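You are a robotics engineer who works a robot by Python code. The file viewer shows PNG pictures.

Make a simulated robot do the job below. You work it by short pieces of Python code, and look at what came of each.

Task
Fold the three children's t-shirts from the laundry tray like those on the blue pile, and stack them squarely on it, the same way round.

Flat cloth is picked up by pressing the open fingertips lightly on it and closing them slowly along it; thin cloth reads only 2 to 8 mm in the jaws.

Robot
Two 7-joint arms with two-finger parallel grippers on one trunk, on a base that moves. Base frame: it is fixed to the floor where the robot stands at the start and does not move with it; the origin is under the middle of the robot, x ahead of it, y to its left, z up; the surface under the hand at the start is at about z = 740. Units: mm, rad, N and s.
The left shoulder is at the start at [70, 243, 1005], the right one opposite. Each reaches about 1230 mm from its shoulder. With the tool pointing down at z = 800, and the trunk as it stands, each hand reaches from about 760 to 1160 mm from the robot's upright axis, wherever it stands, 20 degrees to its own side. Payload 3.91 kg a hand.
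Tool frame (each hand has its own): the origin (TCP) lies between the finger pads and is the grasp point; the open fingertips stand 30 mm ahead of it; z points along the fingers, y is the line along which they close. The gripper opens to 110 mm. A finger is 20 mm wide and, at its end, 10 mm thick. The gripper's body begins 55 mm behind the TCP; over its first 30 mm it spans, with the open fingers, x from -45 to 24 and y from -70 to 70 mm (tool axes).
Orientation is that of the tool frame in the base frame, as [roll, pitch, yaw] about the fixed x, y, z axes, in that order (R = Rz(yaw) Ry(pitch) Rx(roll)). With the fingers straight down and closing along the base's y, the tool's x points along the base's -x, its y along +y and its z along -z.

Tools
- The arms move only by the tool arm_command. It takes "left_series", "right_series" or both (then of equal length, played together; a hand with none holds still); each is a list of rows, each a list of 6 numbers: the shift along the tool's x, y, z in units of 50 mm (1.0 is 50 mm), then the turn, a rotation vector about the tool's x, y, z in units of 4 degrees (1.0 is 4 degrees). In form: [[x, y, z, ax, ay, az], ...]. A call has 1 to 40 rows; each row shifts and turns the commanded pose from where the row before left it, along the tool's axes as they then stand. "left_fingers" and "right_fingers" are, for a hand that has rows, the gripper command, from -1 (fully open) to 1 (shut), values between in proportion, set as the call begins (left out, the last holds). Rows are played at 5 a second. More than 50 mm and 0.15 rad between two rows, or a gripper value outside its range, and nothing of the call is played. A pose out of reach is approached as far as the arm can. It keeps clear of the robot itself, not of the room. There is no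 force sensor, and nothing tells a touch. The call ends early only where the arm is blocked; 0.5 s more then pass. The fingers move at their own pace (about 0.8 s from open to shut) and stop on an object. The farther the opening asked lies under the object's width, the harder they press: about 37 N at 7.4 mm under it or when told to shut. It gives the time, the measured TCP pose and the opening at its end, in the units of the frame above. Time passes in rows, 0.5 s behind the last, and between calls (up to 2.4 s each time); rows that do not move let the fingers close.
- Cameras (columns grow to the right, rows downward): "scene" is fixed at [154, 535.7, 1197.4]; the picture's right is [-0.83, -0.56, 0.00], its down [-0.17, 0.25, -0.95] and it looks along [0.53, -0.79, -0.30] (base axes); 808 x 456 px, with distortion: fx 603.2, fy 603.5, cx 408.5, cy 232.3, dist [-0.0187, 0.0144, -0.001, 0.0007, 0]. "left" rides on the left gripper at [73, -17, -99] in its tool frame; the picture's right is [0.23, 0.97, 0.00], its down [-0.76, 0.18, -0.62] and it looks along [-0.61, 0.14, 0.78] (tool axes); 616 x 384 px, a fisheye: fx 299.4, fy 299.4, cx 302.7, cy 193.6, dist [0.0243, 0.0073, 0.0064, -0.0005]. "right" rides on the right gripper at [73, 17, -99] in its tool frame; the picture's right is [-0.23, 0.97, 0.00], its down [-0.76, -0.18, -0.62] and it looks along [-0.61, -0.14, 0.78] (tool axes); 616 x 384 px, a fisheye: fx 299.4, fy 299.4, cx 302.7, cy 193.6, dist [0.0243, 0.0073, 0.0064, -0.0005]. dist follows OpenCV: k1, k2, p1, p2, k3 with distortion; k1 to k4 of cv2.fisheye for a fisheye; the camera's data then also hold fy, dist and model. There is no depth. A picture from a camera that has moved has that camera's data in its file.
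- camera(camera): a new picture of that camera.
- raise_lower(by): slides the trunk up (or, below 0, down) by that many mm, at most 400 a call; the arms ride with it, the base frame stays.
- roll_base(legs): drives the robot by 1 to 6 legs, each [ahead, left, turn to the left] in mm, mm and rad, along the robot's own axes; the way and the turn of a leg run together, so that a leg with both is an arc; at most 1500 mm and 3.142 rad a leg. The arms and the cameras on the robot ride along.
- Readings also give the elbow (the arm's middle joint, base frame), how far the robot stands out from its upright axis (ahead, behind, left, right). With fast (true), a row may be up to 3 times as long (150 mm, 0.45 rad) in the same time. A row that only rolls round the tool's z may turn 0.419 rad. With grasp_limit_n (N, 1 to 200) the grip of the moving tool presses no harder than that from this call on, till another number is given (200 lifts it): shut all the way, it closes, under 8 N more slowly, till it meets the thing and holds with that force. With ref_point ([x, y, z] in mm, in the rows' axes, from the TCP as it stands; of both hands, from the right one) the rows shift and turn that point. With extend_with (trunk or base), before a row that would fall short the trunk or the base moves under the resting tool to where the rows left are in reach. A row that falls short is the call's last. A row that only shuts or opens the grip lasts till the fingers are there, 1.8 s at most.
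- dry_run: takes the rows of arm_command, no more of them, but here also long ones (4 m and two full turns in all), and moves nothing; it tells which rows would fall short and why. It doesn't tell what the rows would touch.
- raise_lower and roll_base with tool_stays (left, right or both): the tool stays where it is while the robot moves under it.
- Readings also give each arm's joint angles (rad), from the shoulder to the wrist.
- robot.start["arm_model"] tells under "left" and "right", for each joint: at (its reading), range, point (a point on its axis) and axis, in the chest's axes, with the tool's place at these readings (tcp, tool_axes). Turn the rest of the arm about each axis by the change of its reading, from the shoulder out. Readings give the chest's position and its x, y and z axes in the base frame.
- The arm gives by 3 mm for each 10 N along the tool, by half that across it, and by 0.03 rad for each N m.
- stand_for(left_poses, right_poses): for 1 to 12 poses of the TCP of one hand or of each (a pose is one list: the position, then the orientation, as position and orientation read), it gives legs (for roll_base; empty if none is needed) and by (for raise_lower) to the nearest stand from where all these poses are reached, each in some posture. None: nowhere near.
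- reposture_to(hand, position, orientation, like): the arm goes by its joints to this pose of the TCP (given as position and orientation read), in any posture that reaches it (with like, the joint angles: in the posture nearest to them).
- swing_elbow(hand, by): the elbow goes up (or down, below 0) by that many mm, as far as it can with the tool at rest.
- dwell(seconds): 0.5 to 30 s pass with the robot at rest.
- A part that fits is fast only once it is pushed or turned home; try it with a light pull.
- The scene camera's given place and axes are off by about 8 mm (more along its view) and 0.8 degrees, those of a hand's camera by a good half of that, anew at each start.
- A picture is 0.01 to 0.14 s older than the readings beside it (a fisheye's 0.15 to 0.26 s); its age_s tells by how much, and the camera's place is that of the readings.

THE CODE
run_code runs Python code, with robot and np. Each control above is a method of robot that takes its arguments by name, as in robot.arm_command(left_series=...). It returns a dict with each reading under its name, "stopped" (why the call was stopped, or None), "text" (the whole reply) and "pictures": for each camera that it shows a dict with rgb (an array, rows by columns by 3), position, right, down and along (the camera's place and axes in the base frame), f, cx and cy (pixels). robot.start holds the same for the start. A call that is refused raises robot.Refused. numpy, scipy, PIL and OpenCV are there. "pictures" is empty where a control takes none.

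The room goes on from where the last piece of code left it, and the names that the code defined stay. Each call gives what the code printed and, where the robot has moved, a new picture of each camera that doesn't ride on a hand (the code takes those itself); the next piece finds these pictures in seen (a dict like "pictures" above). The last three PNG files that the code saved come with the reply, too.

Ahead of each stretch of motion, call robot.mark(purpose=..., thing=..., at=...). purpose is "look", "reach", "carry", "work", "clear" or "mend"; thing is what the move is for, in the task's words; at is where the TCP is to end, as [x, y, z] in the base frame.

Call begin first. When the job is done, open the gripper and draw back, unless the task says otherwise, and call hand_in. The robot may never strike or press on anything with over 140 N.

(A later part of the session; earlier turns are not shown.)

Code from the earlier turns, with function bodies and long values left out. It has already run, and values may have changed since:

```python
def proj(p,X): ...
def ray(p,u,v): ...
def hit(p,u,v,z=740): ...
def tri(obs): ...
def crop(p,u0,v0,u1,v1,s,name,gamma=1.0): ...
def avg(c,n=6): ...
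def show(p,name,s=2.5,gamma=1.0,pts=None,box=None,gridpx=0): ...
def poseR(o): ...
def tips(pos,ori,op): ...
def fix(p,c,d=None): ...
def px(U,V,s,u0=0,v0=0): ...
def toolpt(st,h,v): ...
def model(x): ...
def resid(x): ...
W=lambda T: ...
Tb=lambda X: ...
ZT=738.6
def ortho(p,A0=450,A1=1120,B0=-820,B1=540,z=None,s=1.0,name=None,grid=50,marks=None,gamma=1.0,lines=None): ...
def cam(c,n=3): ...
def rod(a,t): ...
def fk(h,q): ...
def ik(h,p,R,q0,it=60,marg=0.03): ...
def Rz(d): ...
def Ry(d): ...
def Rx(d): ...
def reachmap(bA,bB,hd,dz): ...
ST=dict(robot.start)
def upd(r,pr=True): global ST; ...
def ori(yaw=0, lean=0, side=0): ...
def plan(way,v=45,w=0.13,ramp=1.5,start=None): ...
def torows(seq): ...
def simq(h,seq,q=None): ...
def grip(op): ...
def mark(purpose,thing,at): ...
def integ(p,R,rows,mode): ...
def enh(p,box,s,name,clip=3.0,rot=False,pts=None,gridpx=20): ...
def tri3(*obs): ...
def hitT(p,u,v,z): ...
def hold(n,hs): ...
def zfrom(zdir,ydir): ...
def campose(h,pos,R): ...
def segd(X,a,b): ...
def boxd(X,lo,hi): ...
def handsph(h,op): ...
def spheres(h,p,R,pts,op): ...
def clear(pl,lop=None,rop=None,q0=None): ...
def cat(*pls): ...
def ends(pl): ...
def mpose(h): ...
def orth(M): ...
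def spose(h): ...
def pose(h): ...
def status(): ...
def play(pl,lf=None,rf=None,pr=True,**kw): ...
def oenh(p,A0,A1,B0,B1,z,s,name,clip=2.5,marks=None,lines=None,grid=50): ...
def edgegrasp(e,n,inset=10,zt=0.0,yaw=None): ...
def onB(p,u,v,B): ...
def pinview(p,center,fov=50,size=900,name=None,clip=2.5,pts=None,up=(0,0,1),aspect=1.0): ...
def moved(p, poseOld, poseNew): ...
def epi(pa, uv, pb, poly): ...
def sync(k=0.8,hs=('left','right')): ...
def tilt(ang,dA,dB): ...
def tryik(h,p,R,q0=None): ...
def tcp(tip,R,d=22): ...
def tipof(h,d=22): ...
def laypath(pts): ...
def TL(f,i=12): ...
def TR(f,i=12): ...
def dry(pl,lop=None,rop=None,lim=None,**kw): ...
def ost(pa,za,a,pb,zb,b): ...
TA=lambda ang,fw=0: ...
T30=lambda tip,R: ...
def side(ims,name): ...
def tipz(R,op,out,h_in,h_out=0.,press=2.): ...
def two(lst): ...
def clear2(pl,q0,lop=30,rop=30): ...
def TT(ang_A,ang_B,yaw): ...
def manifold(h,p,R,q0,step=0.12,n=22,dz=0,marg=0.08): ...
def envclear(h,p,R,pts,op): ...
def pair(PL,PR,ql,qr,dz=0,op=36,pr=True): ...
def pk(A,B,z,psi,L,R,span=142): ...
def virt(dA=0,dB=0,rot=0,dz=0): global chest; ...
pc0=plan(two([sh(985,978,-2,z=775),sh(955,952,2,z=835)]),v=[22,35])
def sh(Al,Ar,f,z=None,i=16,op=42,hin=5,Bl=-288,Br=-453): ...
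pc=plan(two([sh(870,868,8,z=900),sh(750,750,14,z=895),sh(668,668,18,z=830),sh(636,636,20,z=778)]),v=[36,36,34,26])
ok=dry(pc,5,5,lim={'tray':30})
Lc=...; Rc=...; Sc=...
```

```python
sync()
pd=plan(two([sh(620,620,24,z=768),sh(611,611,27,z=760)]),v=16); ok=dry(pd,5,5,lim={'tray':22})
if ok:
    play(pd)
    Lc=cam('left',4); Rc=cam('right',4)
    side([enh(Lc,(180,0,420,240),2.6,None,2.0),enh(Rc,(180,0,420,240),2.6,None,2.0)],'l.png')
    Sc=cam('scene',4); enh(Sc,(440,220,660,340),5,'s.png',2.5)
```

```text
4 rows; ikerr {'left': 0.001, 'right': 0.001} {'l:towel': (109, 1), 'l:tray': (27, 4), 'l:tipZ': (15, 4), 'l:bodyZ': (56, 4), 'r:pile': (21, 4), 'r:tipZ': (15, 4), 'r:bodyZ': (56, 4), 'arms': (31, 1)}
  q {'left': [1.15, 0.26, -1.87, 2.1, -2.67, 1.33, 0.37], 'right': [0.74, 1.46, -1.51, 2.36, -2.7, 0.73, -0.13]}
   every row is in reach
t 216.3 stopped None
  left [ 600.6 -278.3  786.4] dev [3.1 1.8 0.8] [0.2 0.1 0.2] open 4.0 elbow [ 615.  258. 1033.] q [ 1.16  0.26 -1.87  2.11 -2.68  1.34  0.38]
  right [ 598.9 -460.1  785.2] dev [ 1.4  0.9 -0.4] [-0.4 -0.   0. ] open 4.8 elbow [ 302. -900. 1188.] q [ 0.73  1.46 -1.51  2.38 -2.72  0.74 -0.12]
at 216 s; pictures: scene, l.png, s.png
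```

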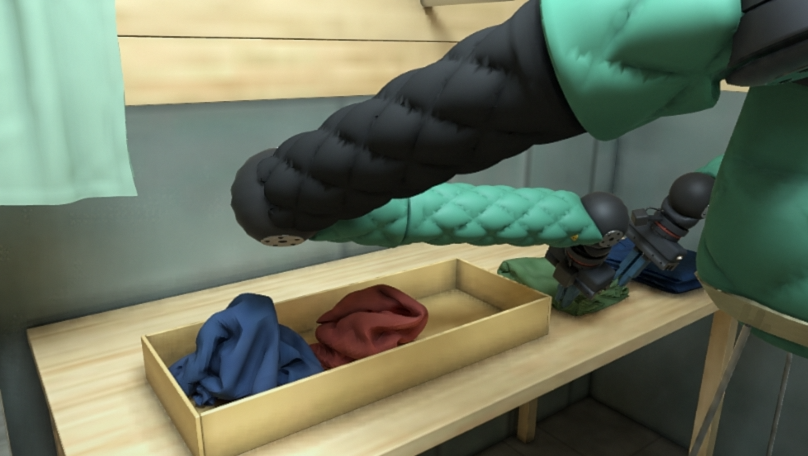

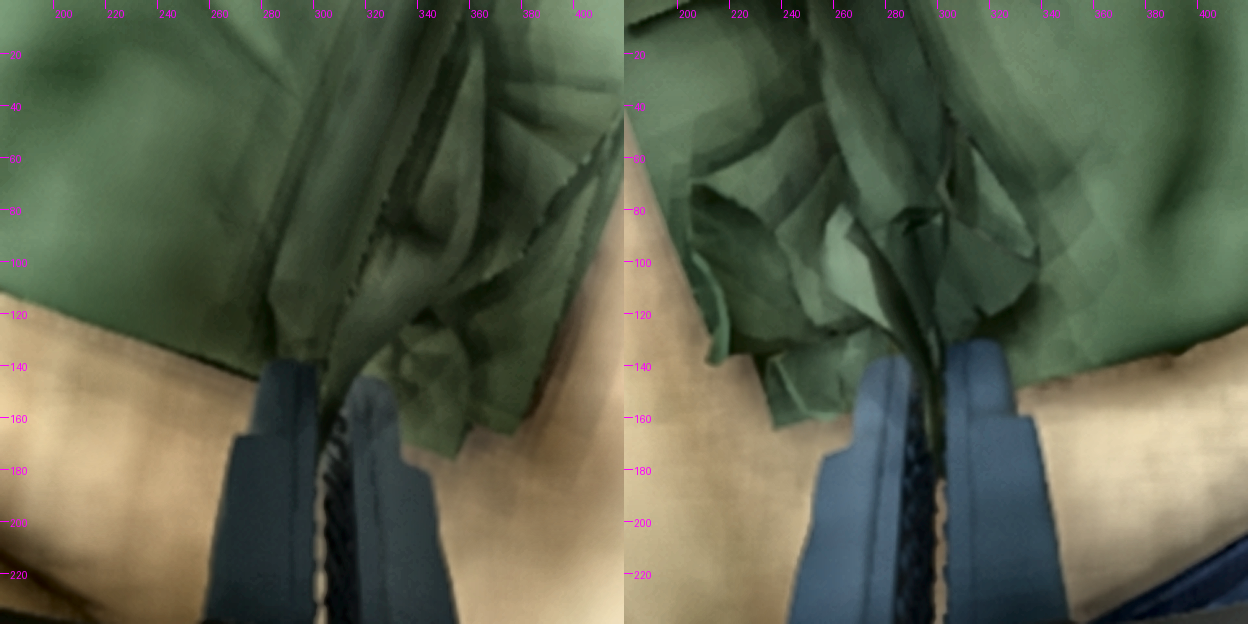

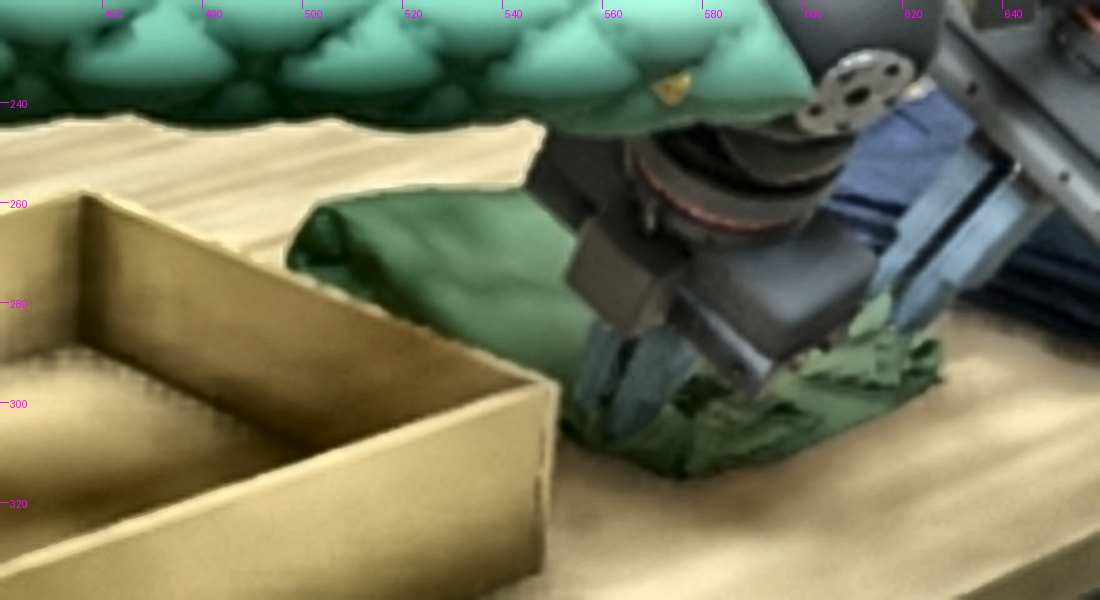

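```python
pe=cat(hold(2,['left','right']),plan(two([sh(600,600,24,z=778),sh(596,596,14,z=805)]),v=20)); assert dry(pe,30,30,lim={'tray':20})
mark('reach','green t-shirt, both neck-end corners, all layers',sh(596,596,14,z=805)[0][0])
play(pe,lf=30,rf=30)
Lc=cam('left',4); Rc=cam('right',4)
side([enh(Lc,(180,0,420,240),2.6,None,2.0),enh(Rc,(180,0,420,240),2.6,None,2.0)],'l.png')
side([oenh(Lc,540,840,-480,-240,12,2.6,None,grid=20),oenh(Rc,540,840,-500,-260,12,2.6,None,grid=20)],'o.png')
Sc=cam('scene',4); enh(Sc,(440,220,660,340),5,'s.png',2.5)
```

```text
7 rows; ikerr {'left': 0.0, 'right': 0.0} {'l:towel': (104, 7), 'l:tray': (27, 1), 'l:tipZ': (10, 1), 'l:bodyZ': (56, 1), 'r:pile': (21, 1), 'r:tipZ': (10, 1), 'r:bodyZ': (56, 1), 'arms': (31, 1)}
  q {'left': [1.21, 0.28, -1.78, 2.12, -2.34, 1.29, 0.28], 'right': [0.85, 1.49, -1.46, 2.39, -2.2, 0.85, -0.42]}
   every row is in reach
t 218.6 stopped None
  left [ 590.4 -278.9  833.8] dev [1.6 0.9 0.8] [ 0.2 -0.  -0. ] open 30.0 elbow [ 628.  268. 1062.] q [ 1.22  0.28 -1.78  2.14 -2.34  1.31  0.3 ]
  right [ 590.2 -459.6  834.1] dev [1.4 1.6 1.1] [-0.3 -0.1 -0. ] open 30.1 elbow [ 297. -905. 1209.] q [ 0.83  1.5  -1.44  2.41 -2.21  0.86 -0.41]
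at 219 s; pictures: scene, l.png, o.png, s.png
```

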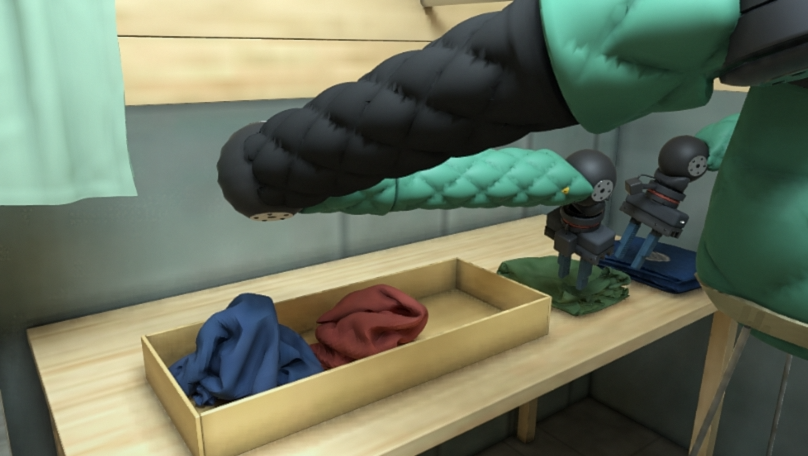

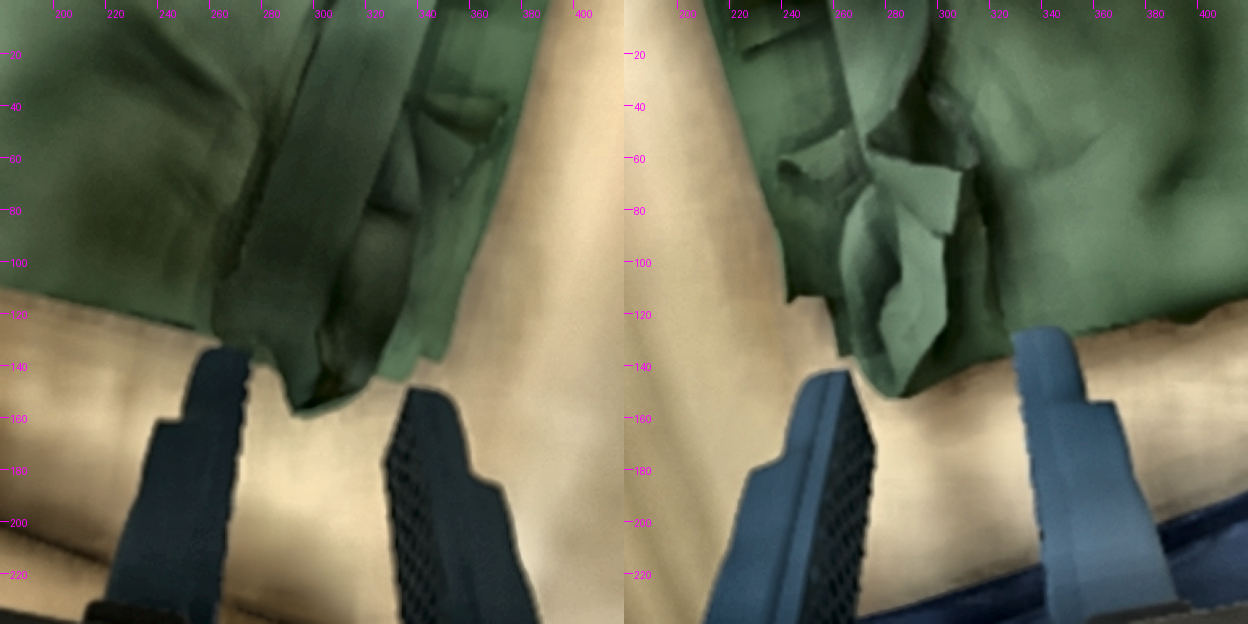

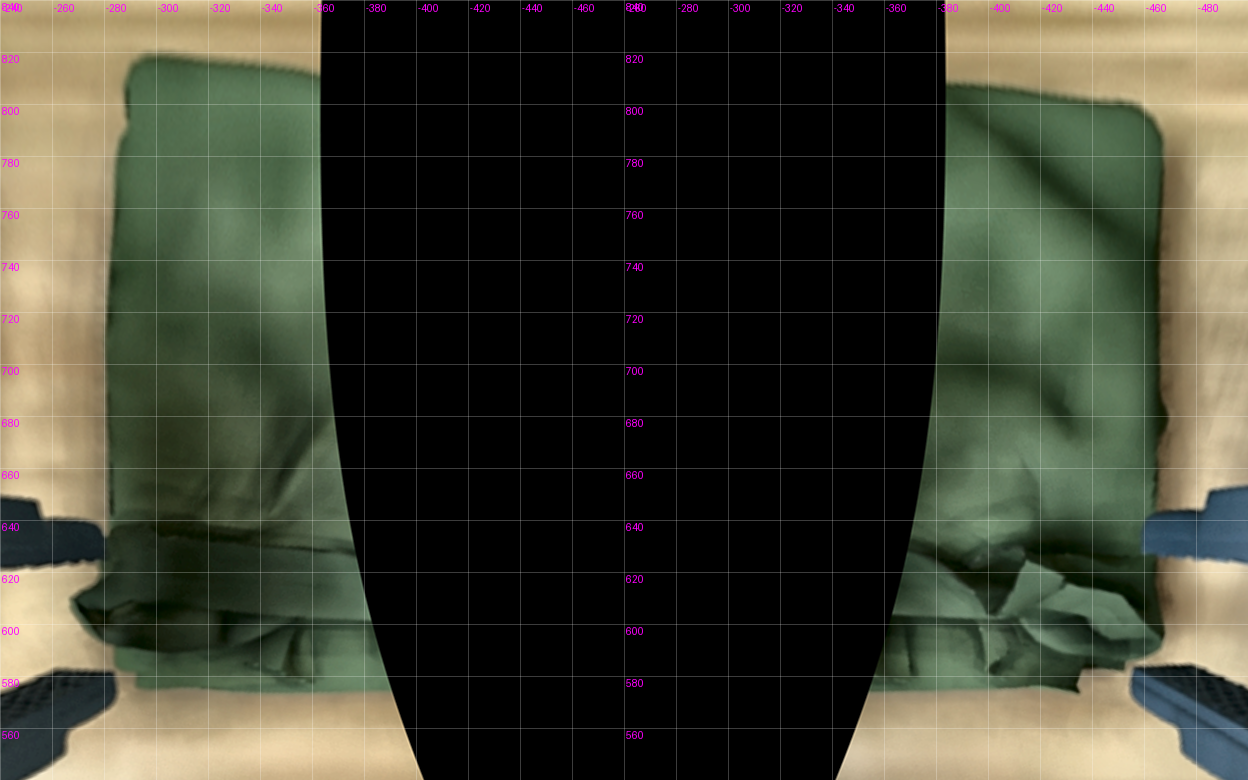

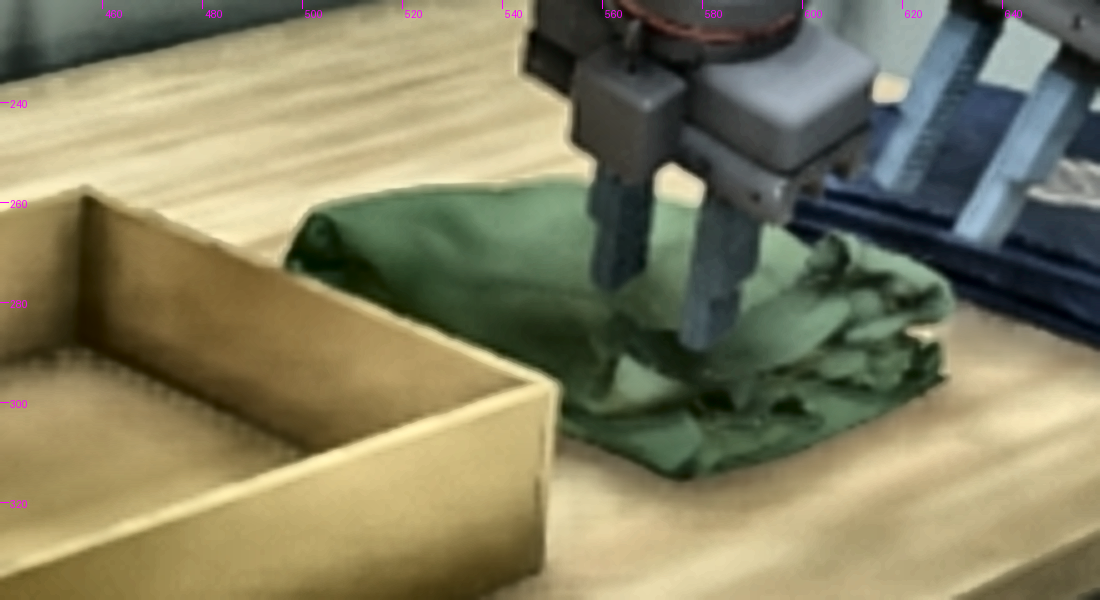

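```python
sync()
RLn=TL(14,9)@ori(88); RRn=TR(14,8)@ori(-256)
zl=tipz(RLn,44,(-1,0),11); zr=tipz(RRn,44,(-1,0),11); print(zl-ZT,zr-ZT)
gl=np.array([592,-298,zl]); gr=np.array([593,-440,zr])
w={'left':[T30([594,-290,803],TL(14,16)@ori(90)),T30([594,-296,795],RLn),T30([594,-298,775],RLn),T30(gl,RLn)],
   'right':[T30([598,-452,803],TR(13,14)@ori(-175)),T30([597,-443,795],RRn),T30([596,-440,775],RRn),T30(gr,RRn)]}
p1=plan(w,v=[30,30,22,15],w=0.145); ok=dry(p1,44,44)
```

```text
6.45669647797672 6.43011300373314
25 rows; ikerr {'left': 0.001, 'right': 0.001} {'l:towel': (102, 1), 'l:tray': (44, 25), 'l:tipZ': (-1, 25), 'r:pile': (35, 12), 'r:tipZ': (-1, 25), 'arms': (24, 25)}
  q {'left': [1.18, 0.19, -1.86, 2.02, -2.35, 1.34, 0.27], 'right': [0.67, 1.36, -1.37, 2.35, -2.41, 1.02, 2.59]}
   every row is in reach
at 219 s; pictures: scene
```

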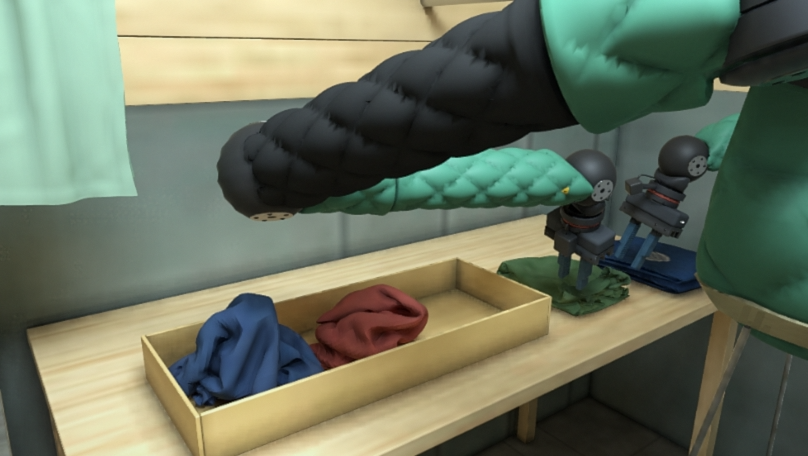

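```python
mark('reach','green t-shirt, both neck-end corners, all layers',T30(gl,RLn)[0])
play(p1,lf=44,rf=44)
Lc=cam('left',4); Rc=cam('right',4)
side([enh(Lc,(180,0,420,240),2.6,None,2.0),enh(Rc,(180,0,420,240),2.6,None,2.0)],'l.png')
Sc=cam('scene',4); enh(Sc,(480,240,660,340),6,'s.png',2.5)
```

```text
t 224.2 stopped None
  left [ 584.8 -292.   777. ] dev [0.  1.3 3.2] [ 0.  -0.1  0.2] open 43.9 elbow [ 628.  224. 1044.] q [ 1.18  0.2  -1.85  2.04 -2.36  1.37  0.28]
  right [ 586.1 -442.1  778.9] dev [0.4 2.  5.1] [-0.3 -0.2  0.1] open 43.4 elbow [ 338. -886. 1149.] q [ 0.74  1.37 -1.44  2.38 -2.42  1.02  2.62]
at 224 s; pictures: scene, l.png, s.png
```

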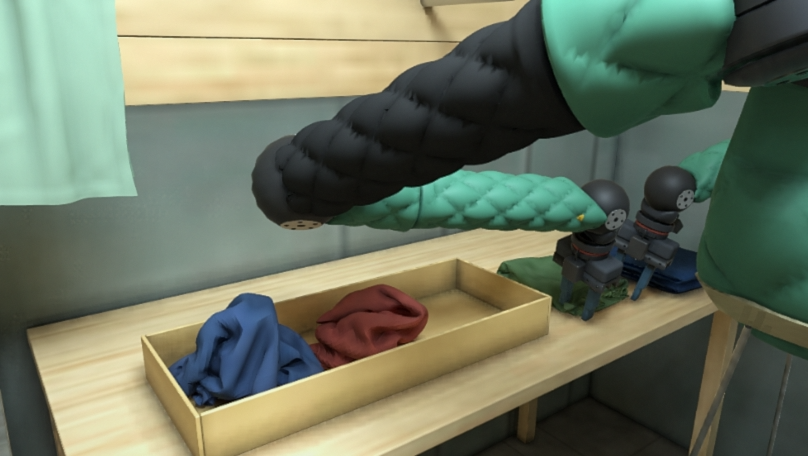

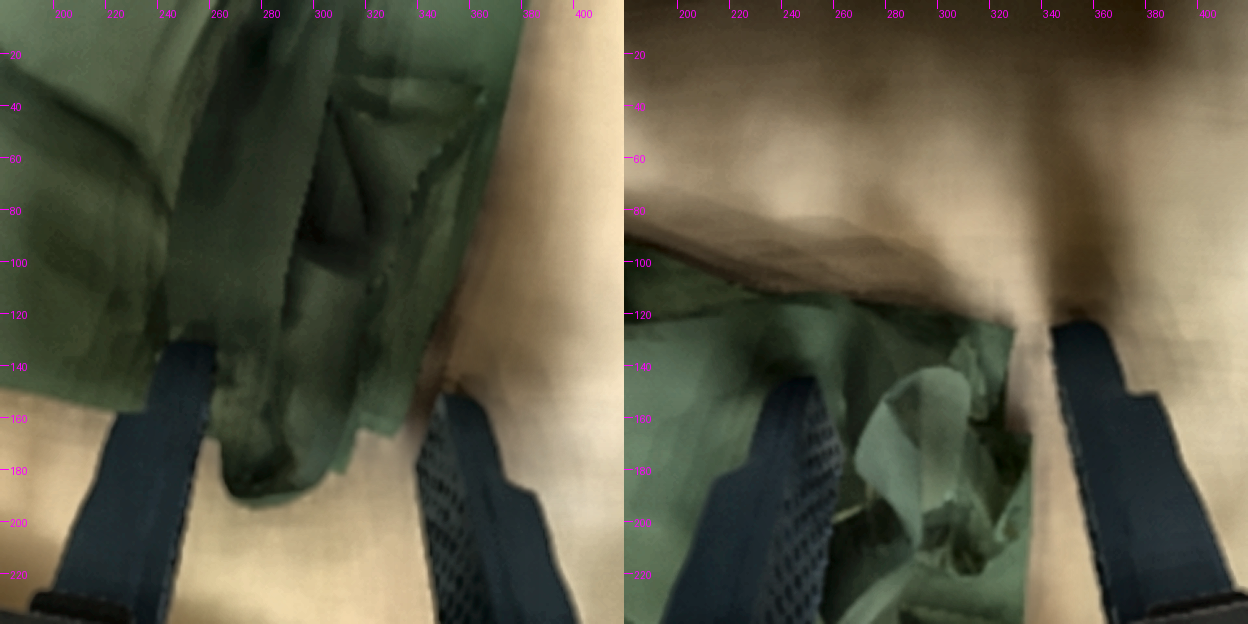

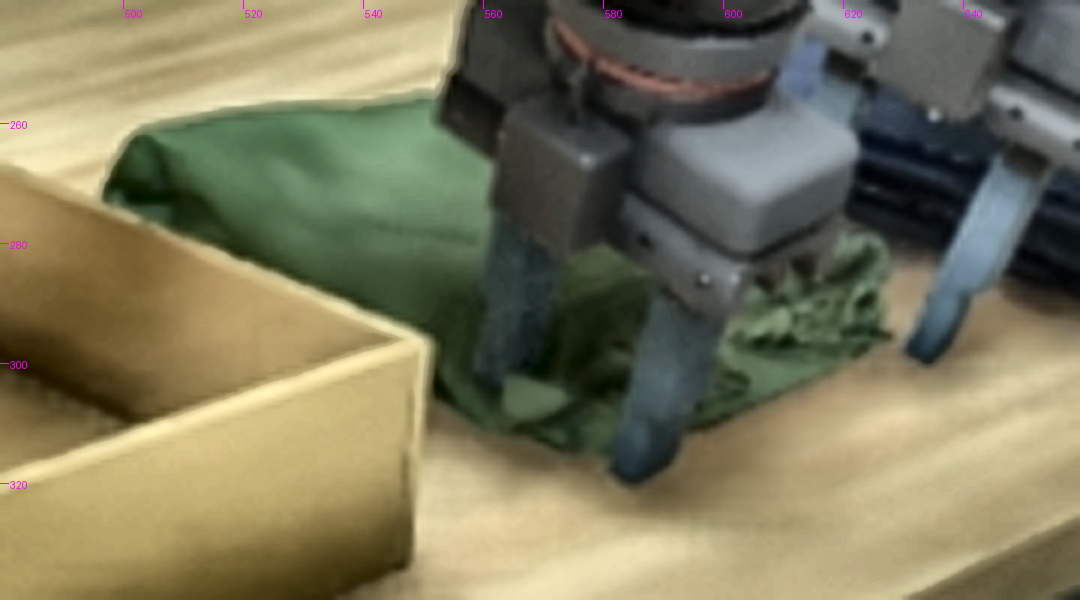

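```python
mark('carry','folded green t-shirt',T30([760,-440,760],ori(0))[0])
play(hold(2,['left','right']),lf=0,rf=0)
p2=plan({'left':[T30(gl+[4,0,25],RLn),T30(gl+[22,0,75],TL(10,9)@ori(88))],'right':[T30(gr+[4,0,25],RRn),T30(gr+[21,0,75],TR(10,8)@ori(-256))]},v=[20,30]); ok=dry(p2,8,8)
if ok and min(ST['left_opening'],ST['right_opening'])>2: play(p2)
Lc=cam('left',4); Rc=cam('right',4)
side([enh(Lc,(180,0,420,240),2.6,None,2.0),enh(Rc,(180,0,420,240),2.6,None,2.0)],'l.png')
Sc=cam('scene',4); enh(Sc,(480,220,660,330),6,'s.png',2.5)
```

```text
t 225.4 stopped None
  left [ 585.7 -292.5  778.6] dev [0.9 0.9 4.8] [-0.1 -0.3  0.2] open 4.9 elbow [ 630.  222. 1043.] q [ 1.18  0.2  -1.85  2.04 -2.37  1.36  0.28]
  right [ 588.2 -441.6  776.4] dev [2.4 2.5 2.6] [ 0.  -0.6 -0.1] open 5.8 elbow [ 335. -885. 1153.] q [ 0.74  1.37 -1.44  2.37 -2.43  1.02  2.62]
5 rows; ikerr {'left': 0.001, 'right': 0.001} {'l:towel': (113, 5), 'l:tray': (47, 1), 'l:tipZ': (10, 1), 'r:pile': (51, 1), 'r:tipZ': (11, 1), 'arms': (24, 5)}
  q {'left': [1.26, 0.21, -1.75, 2.04, -2.16, 1.38, 0.2], 'right': [0.86, 1.39, -1.37, 2.38, -2.14, 1.13, 2.49]}
   every row is in reach
t 227.0 stopped None
  left [ 610.8 -292.7  850.8] dev [2.  0.6 1.6] [-0.2 -0.   0.1] open 4.8 elbow [ 641.  230. 1090.] q [ 1.27  0.21 -1.75  2.06 -2.17  1.39  0.22]
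  right [ 607.3 -445.4  849. ] dev [-1.5 -1.2 -0.3] [ 0.2 -0.1 -0.3] open 5.4 elbow [ 335. -891. 1176.] q [ 0.83  1.41 -1.35  2.41 -2.15  1.13  2.51]
at 227 s; pictures: scene, l.png, s.png
```

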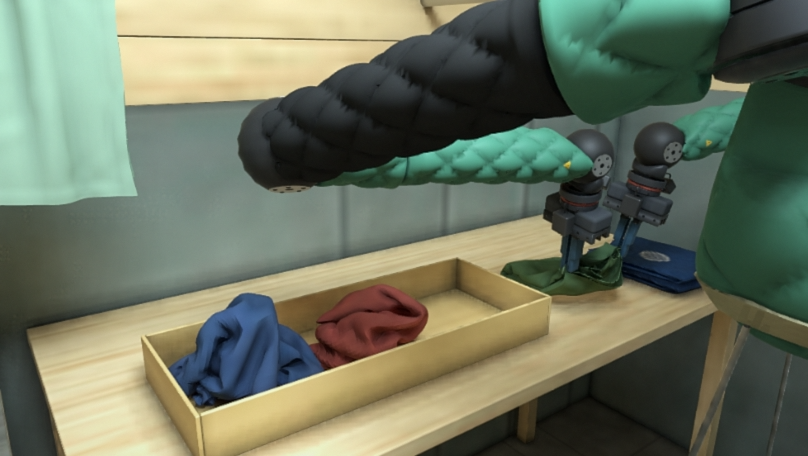

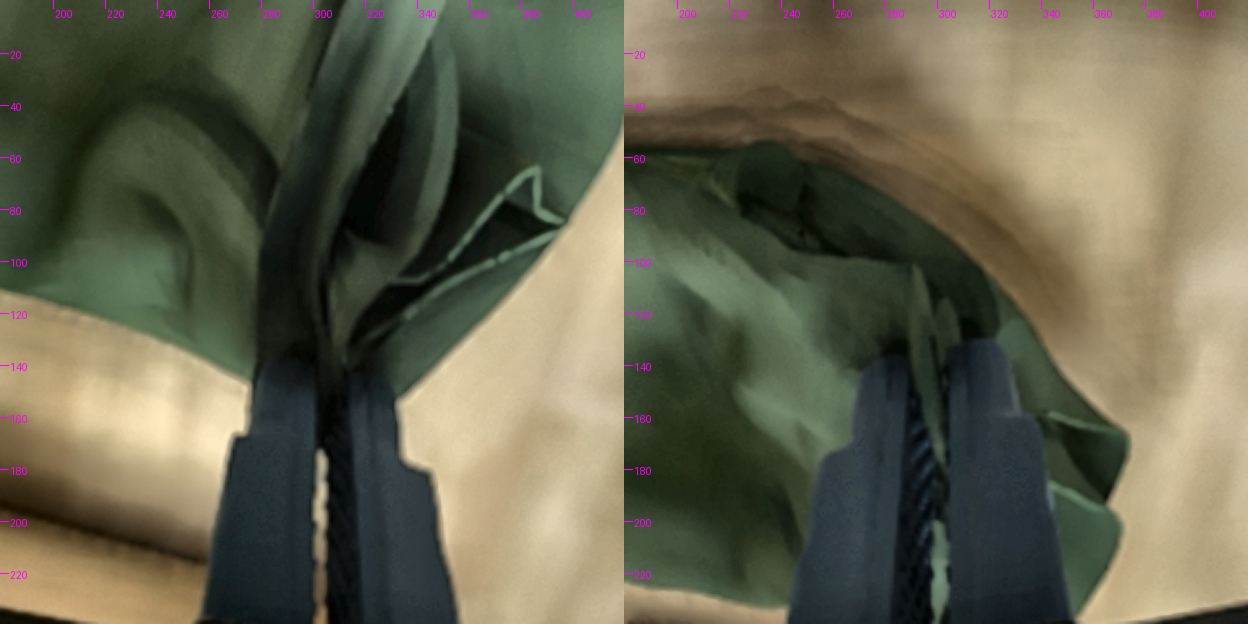

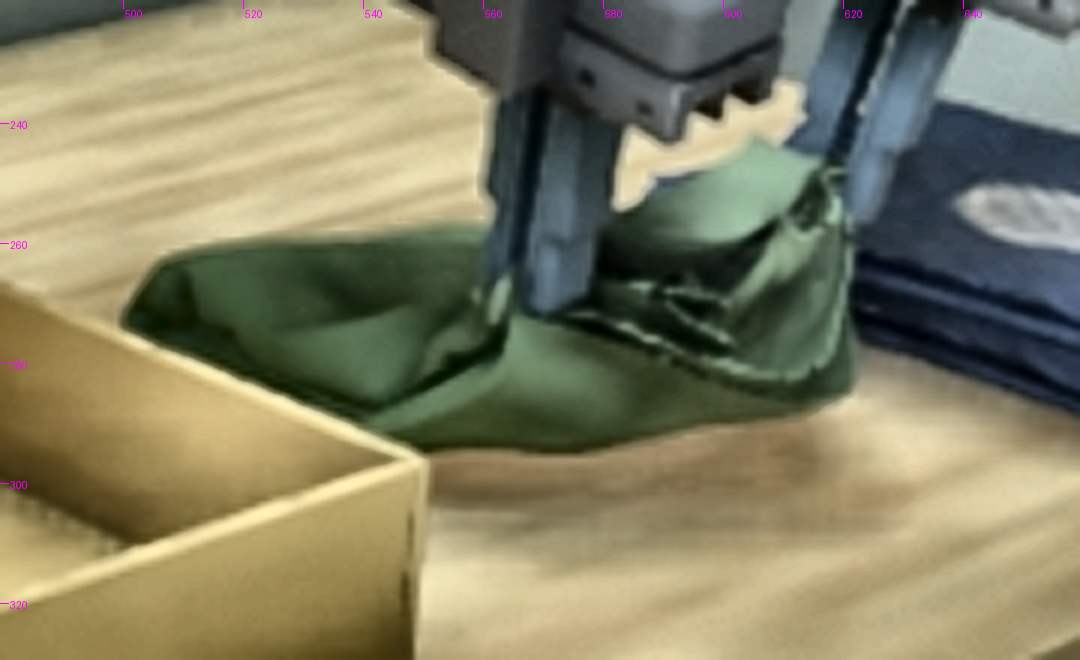

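```python
sync()
def pr(A,B,z,phi,f,span=150,yl=88,yr=-256,il=9,ir=8,fl=None):
    Z=Rz(phi); d=Z@np.array([0,span/2,0]); M=np.array([A,B,z],float)
    return T30(M+d,Z@TL(f if fl is None else fl,il)@ori(yl)),T30(M-d,Z@TR(f,ir)@ori(yr))
p3=plan(two([pr(665,-369,905,0,5,147),pr(715,-360,965,15,2),pr(755,-310,970,60,2),pr(765,-250,965,90,2)]),v=[32,32,32,30],w=0.12)
p4=plan(two([pr(765,-252,940,90,4),pr(765,-305,888,90,10),pr(765,-372,828,90,18),pr(765,-425,780,90,26),pr(765,-440,764,90,30)]),v=[25,30,30,26,18],start=ends(p3))
ok=dry(cat(p3,p4),6,6)
if ok: play(p3)
```

```text
32 rows; ikerr {'left': 0.001, 'right': 0.001} {'l:rail': (91, 7), 'l:towel': (89, 8), 'l:pile': (26, 32), 'l:tipZ': (19, 32), 'r:rail': (38, 15), 'r:tipZ': (20, 32), 'arms': (12, 32)}
  q {'left': [1.21, -0.34, -1.82, 1.26, -2.01, 1.88, 1.54], 'right': [0.85, 1.07, -1.17, 1.65, -1.38, 1.19, 0.24]}
   every row is in reach
   TOO CLOSE {'arms': 12}
at 227 s; pictures: scene
```

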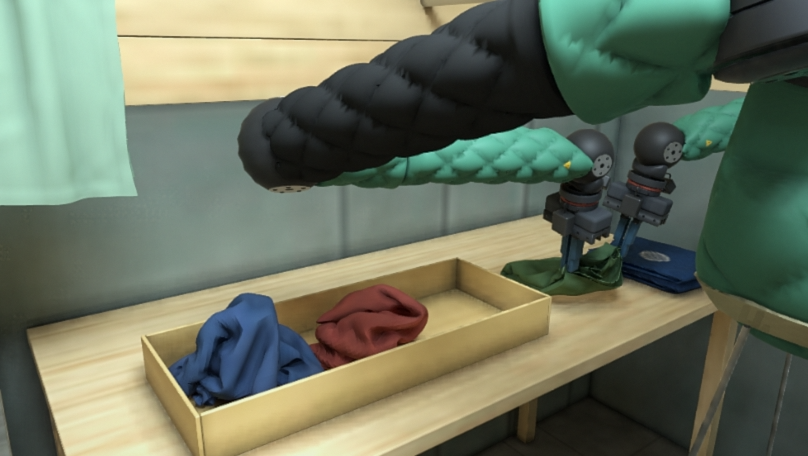

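```python
p3=plan(two([pr(665,-369,905,0,5,147),pr(715,-360,965,15,2),pr(755,-310,970,60,2,il=11),pr(765,-250,965,90,2,il=13,ir=10)]),v=[32,32,32,30],w=0.12)
p4=plan(two([pr(765,-252,940,90,4,il=14,ir=10),pr(765,-305,888,90,10,il=16,ir=11),pr(765,-372,828,90,18,il=18,ir=12),pr(765,-425,780,90,26,il=18,ir=13),pr(765,-440,764,90,30,il=18,ir=13)]),v=[25,30,30,26,18],start=ends(p3))
ok=dry(cat(p3,p4),6,6)
if ok: play(p3)
```

```text
32 rows; ikerr {'left': 0.001, 'right': 0.001} {'l:rail': (91, 7), 'l:towel': (89, 9), 'l:pile': (18, 32), 'l:tipZ': (19, 32), 'l:bodyZ': (53, 32), 'r:rail': (39, 15), 'r:tipZ': (19, 32), 'arms': (26, 1)}
  q {'left': [1.21, -0.34, -1.85, 1.32, -2.14, 1.89, 1.6], 'right': [0.86, 1.04, -1.17, 1.6, -1.34, 1.28, 0.23]}
   every row is in reach
t 232.0 stopped None
  left [ 682.7 -252.3  994.4] dev [-0.5 -1.2  0.2] [0.2 0.1 0.1] open 4.5 elbow [ 656.  239. 1133.] q [ 1.34  0.22 -1.5   2.04 -2.    1.75  1.63]
  right [ 842.7 -251.7  993.9] dev [-2.5 -0.7 -0.6] [-0.1 -0.3 -0.1] open 5.1 elbow [ 618. -689. 1142.] q [ 1.27  0.77 -1.3   1.85 -1.6   1.72  0.9 ]
at 232 s; pictures: scene
```

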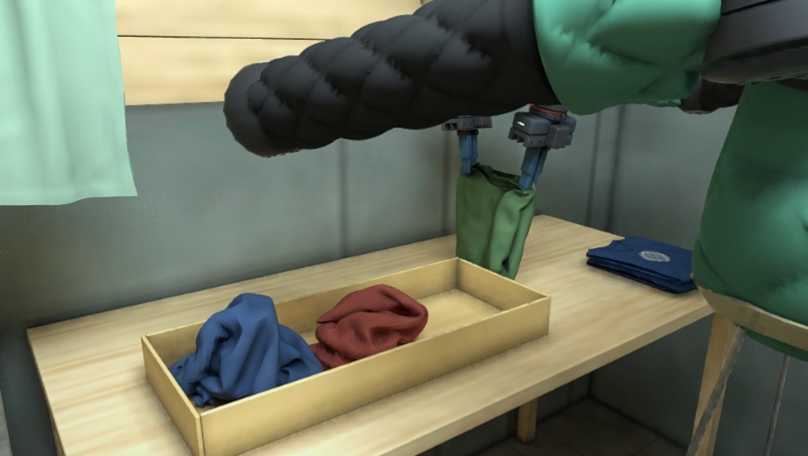

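```python
Lc=cam('left',3); Rc=cam('right',3); Sc=cam('scene',4)
enh(Sc,(420,130,640,320),5,'s.png',2.5)
enh(Lc,(0,0,616,300),2,'l.png',2.0,gridpx=40); enh(Rc,(0,0,616,300),2,'r.png',2.0,gridpx=40)
```

```text
at 232 s; pictures: s.png, l.png, r.png
```

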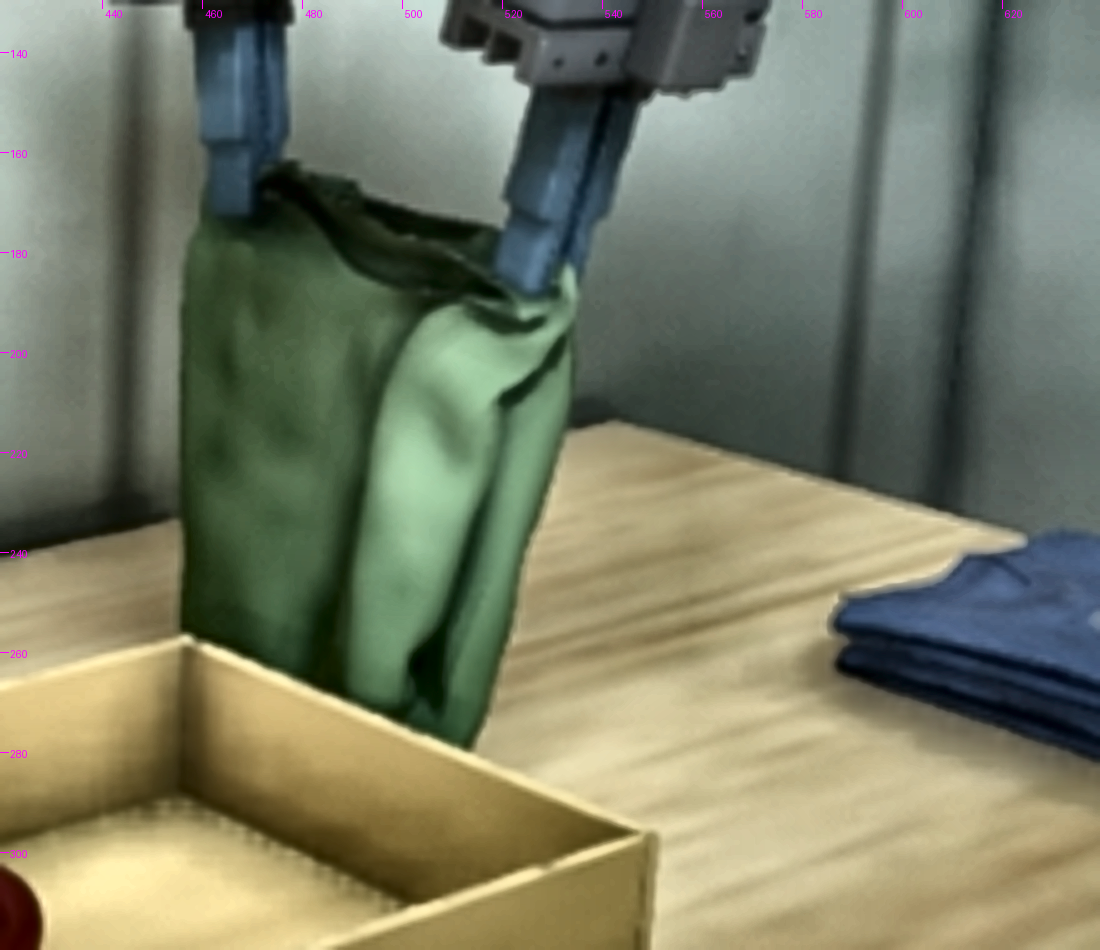

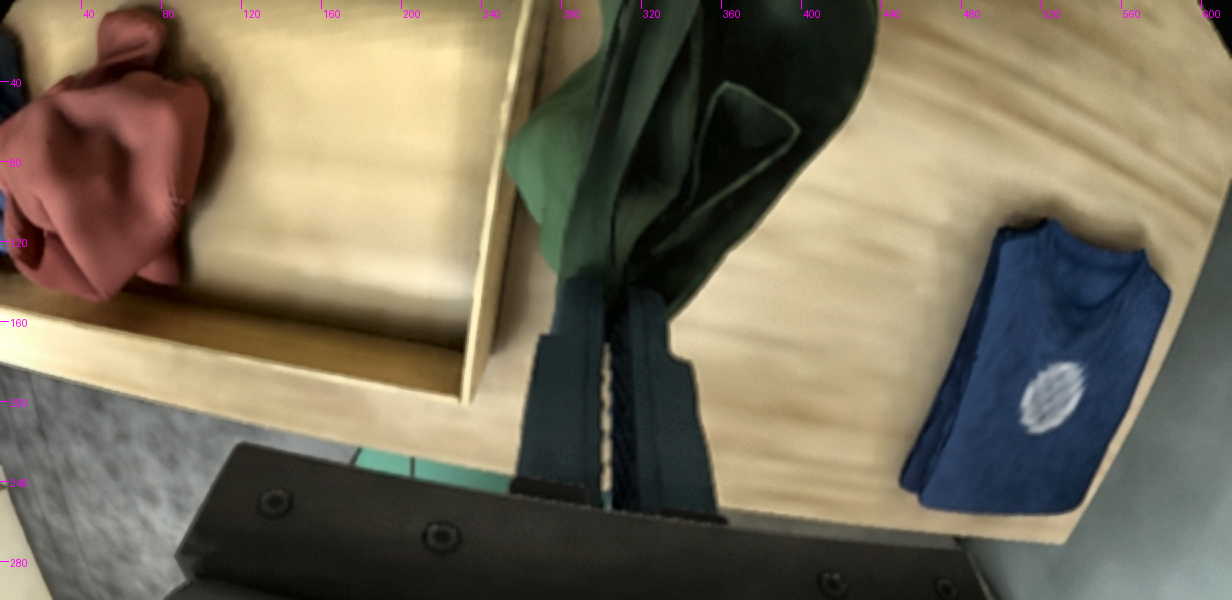

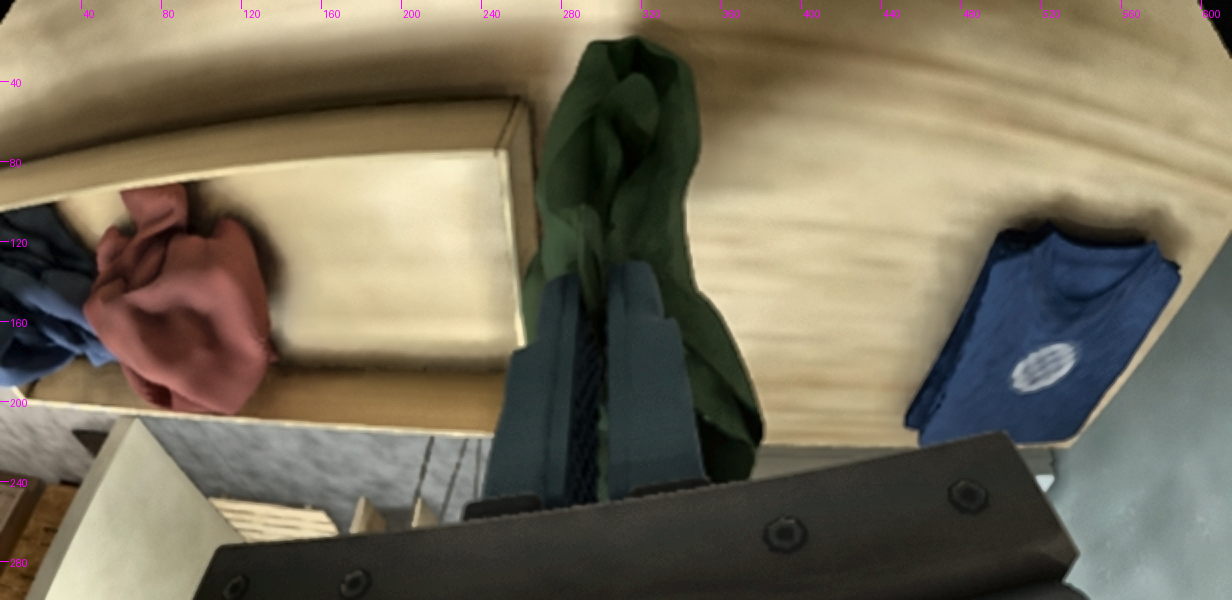

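```python
sync()
p4=plan(two([pr(765,-252,940,90,4,152,il=14,ir=10),pr(765,-305,888,90,10,154,il=16,ir=11),pr(765,-372,828,90,18,156,il=18,ir=12),pr(765,-425,782,90,26,156,il=18,ir=13),pr(765,-443,762,90,31,156,il=18,ir=13)]),v=[25,30,30,26,18])
assert dry(p4,6,6)
mark('carry','folded green t-shirt',pr(765,-443,762,90,31,156,il=18,ir=13)[1][0])
play(p4)
Lc=cam('left',3); Rc=cam('right',3); Sc=cam('scene',4)
enh(Sc,(440,190,640,320),6,'s.png',2.5)
enh(Lc,(0,0,616,300),2,'l.png',2.0,gridpx=40); enh(Rc,(0,0,616,300),2,'r.png',2.0,gridpx=40)
```

```text
13 rows; ikerr {'left': 0.001, 'right': 0.001} {'l:towel': (97, 1), 'l:pile': (14, 13), 'l:tipZ': (16, 13), 'l:bodyZ': (49, 13), 'r:rail': (65, 1), 'r:tipZ': (17, 13), 'r:bodyZ': (58, 13), 'arms': (42, 13)}
  q {'left': [1.21, -0.35, -1.86, 1.31, -2.14, 1.91, 1.6], 'right': [0.87, 1.05, -1.19, 1.59, -1.31, 1.27, 0.2]}
   every row is in reach
t 235.2 stopped None
  left [ 680.2 -460.1  786.8] dev [ 2.  -1.9  0.5] [ 0.1 -0.   0.1] open 4.4 elbow [ 629.  -76. 1107.] q [ 1.29 -0.37 -1.93  1.32 -2.03  1.84  1.66]
  right [ 851.6 -456.7  787.2] dev [2.2 1.6 0.2] [ 0.1 -0.  -0.2] open 5.1 elbow [ 467. -802. 1072.] q [ 0.86  1.05 -1.17  1.61 -1.33  1.26  0.22]
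at 235 s; pictures: scene, s.png, l.png, r.png
```

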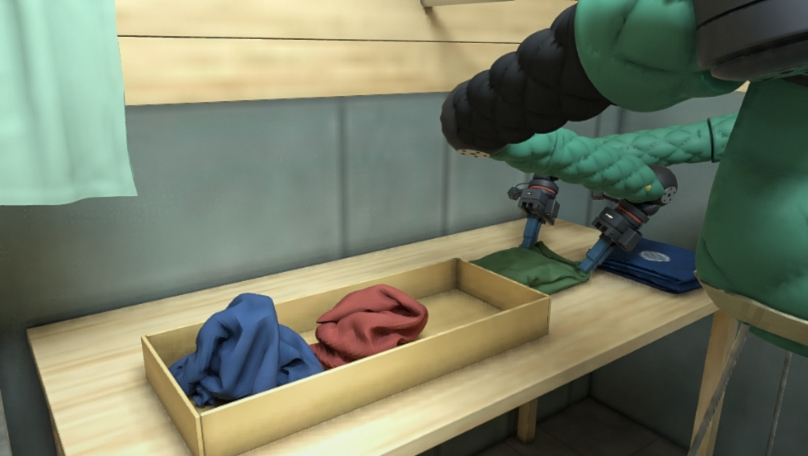

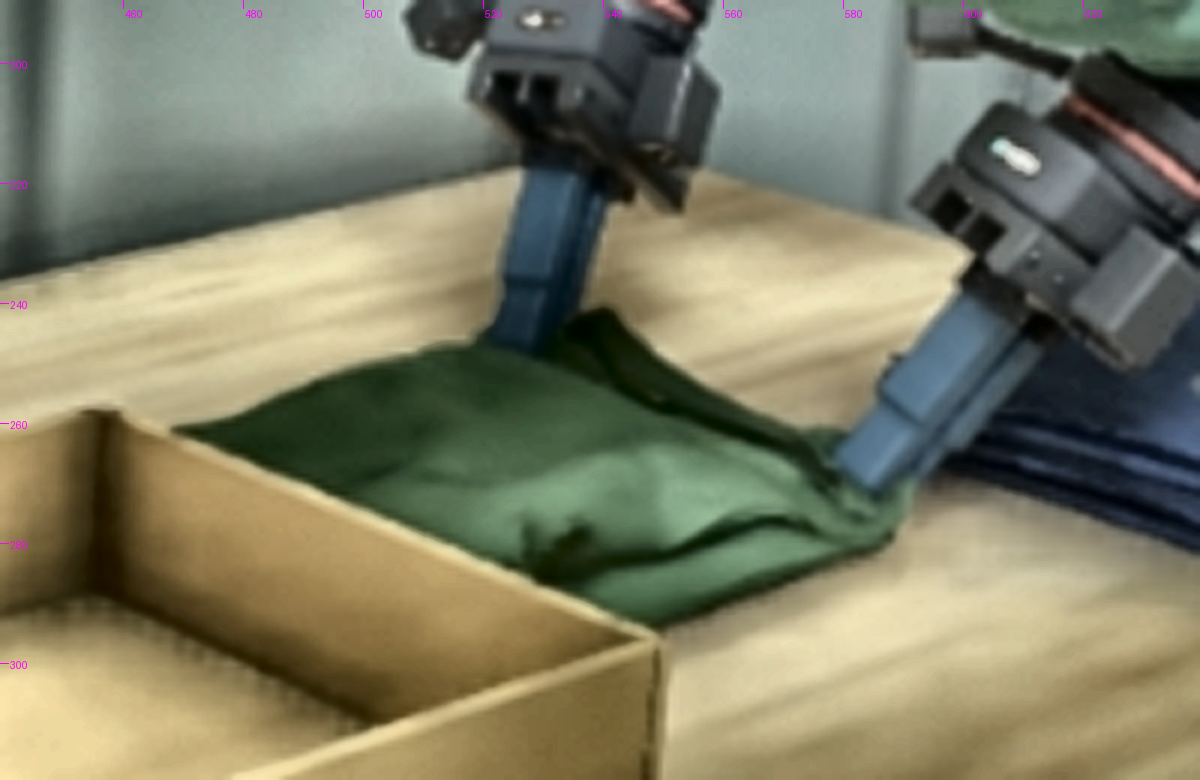

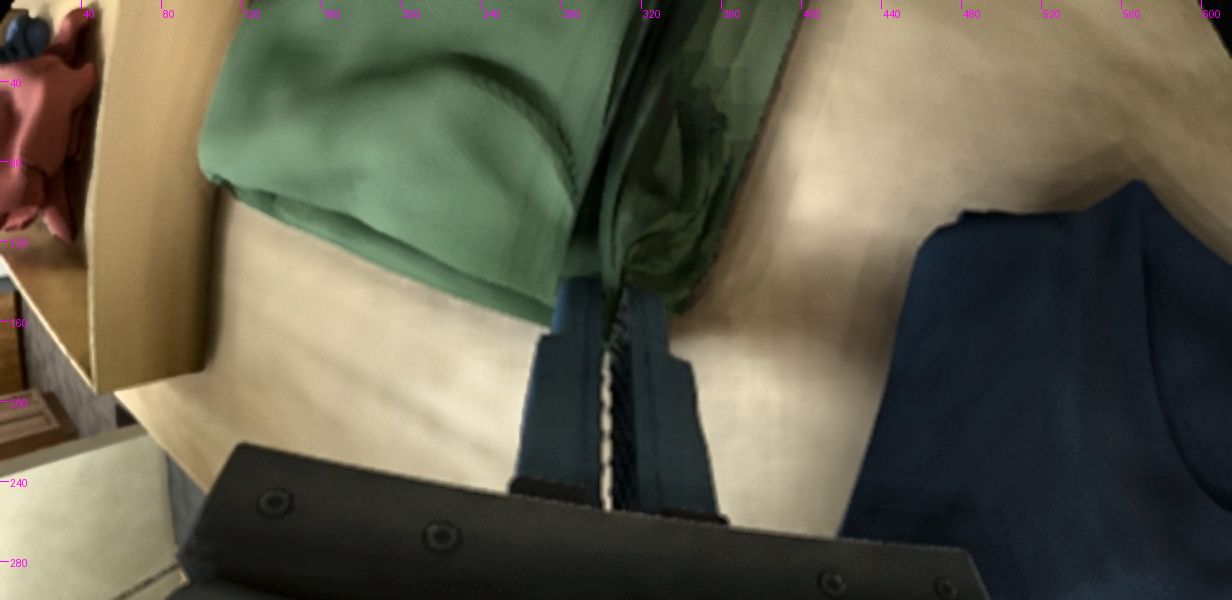

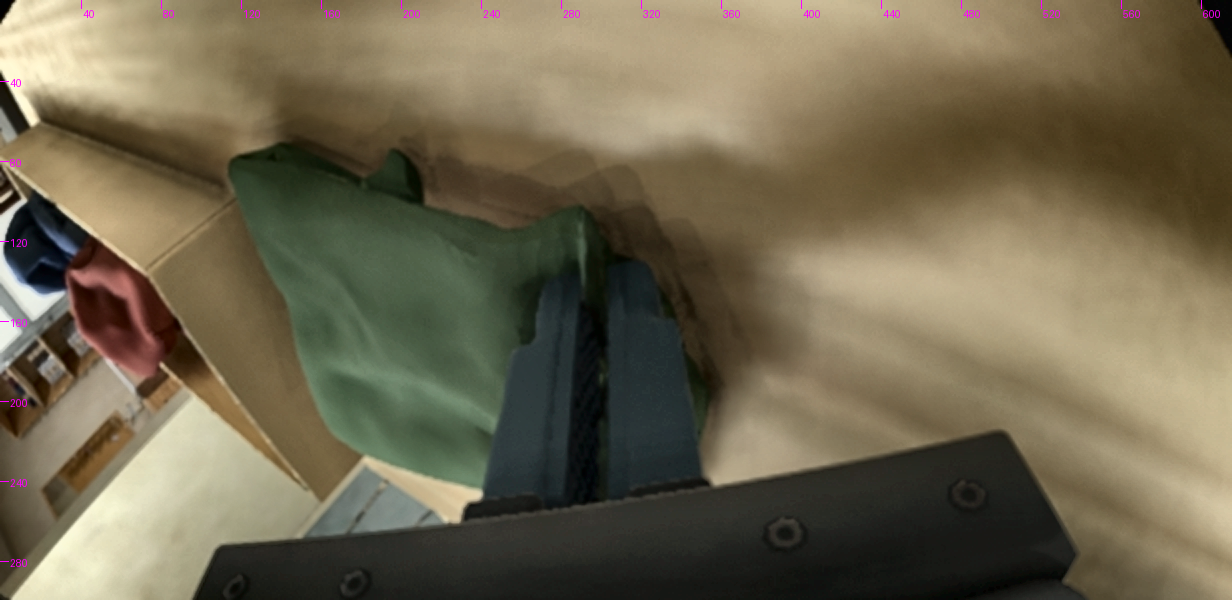

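```python
sync()
a,b=pr(765,-462,785,90,28,156,il=17,ir=12)
w={'left':[a,T30([700,-420,845],TT(10,10,176)),T30([755,-335,870],TT(2,-8,170))],'right':[b,T30([835,-500,850],TT(-8,18,-170)),T30([770,-560,880],TT(0,14,-176))]}
p5=cat(hold(2,['left','right']),plan(w,v=[20,38,38])); assert dry(p5,28,28)
mark('reach','folded green t-shirt, neck-end corners with the hands swapped',T30([770,-560,880],TT(0,14,-176))[0])
play(p5,lf=28,rf=28)
Lc=cam('left',4); Rc=cam('right',4); Sc=cam('scene',4)
enh(Lc,(0,0,616,300),2,'l.png',2.0,gridpx=40); enh(Rc,(0,0,616,300),2,'r.png',2.0,gridpx=40)
side([oenh(Lc,640,920,-500,-190,15,2,None,grid=20),oenh(Rc,640,920,-500,-190,15,2,None,grid=20)],'o.png')
```

```text
11 rows; ikerr {'left': 0.001, 'right': 0.001} {'l:pile': (15, 1), 'l:tipZ': (11, 1), 'l:bodyZ': (50, 1), 'r:tipZ': (11, 1), 'r:bodyZ': (58, 1), 'arms': (36, 7)}
  q {'left': [1.29, 0.14, -1.58, 1.69, -1.87, 1.41, 1.29], 'right': [0.94, 1.37, -1.18, 1.96, -1.57, 1.26, 0.55]}
   every row is in reach
t 243.5 stopped None
  left [ 753.6 -325.9  898.9] dev [-0.4  4.9 -0.8] [-0.  -0.3  0. ] open 28.3 elbow [ 657.  196. 1106.] q [ 1.29  0.14 -1.58  1.72 -1.88  1.42  1.31]
  right [ 769.4 -566.6  909.4] dev [-0.6  0.7  0.3] [-0.1 -0.   0.1] open 28.3 elbow [ 355. -889. 1189.] q [ 0.95  1.39 -1.18  1.98 -1.57  1.26  0.56]
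at 244 s; pictures: scene, l.png, r.png, o.png
```

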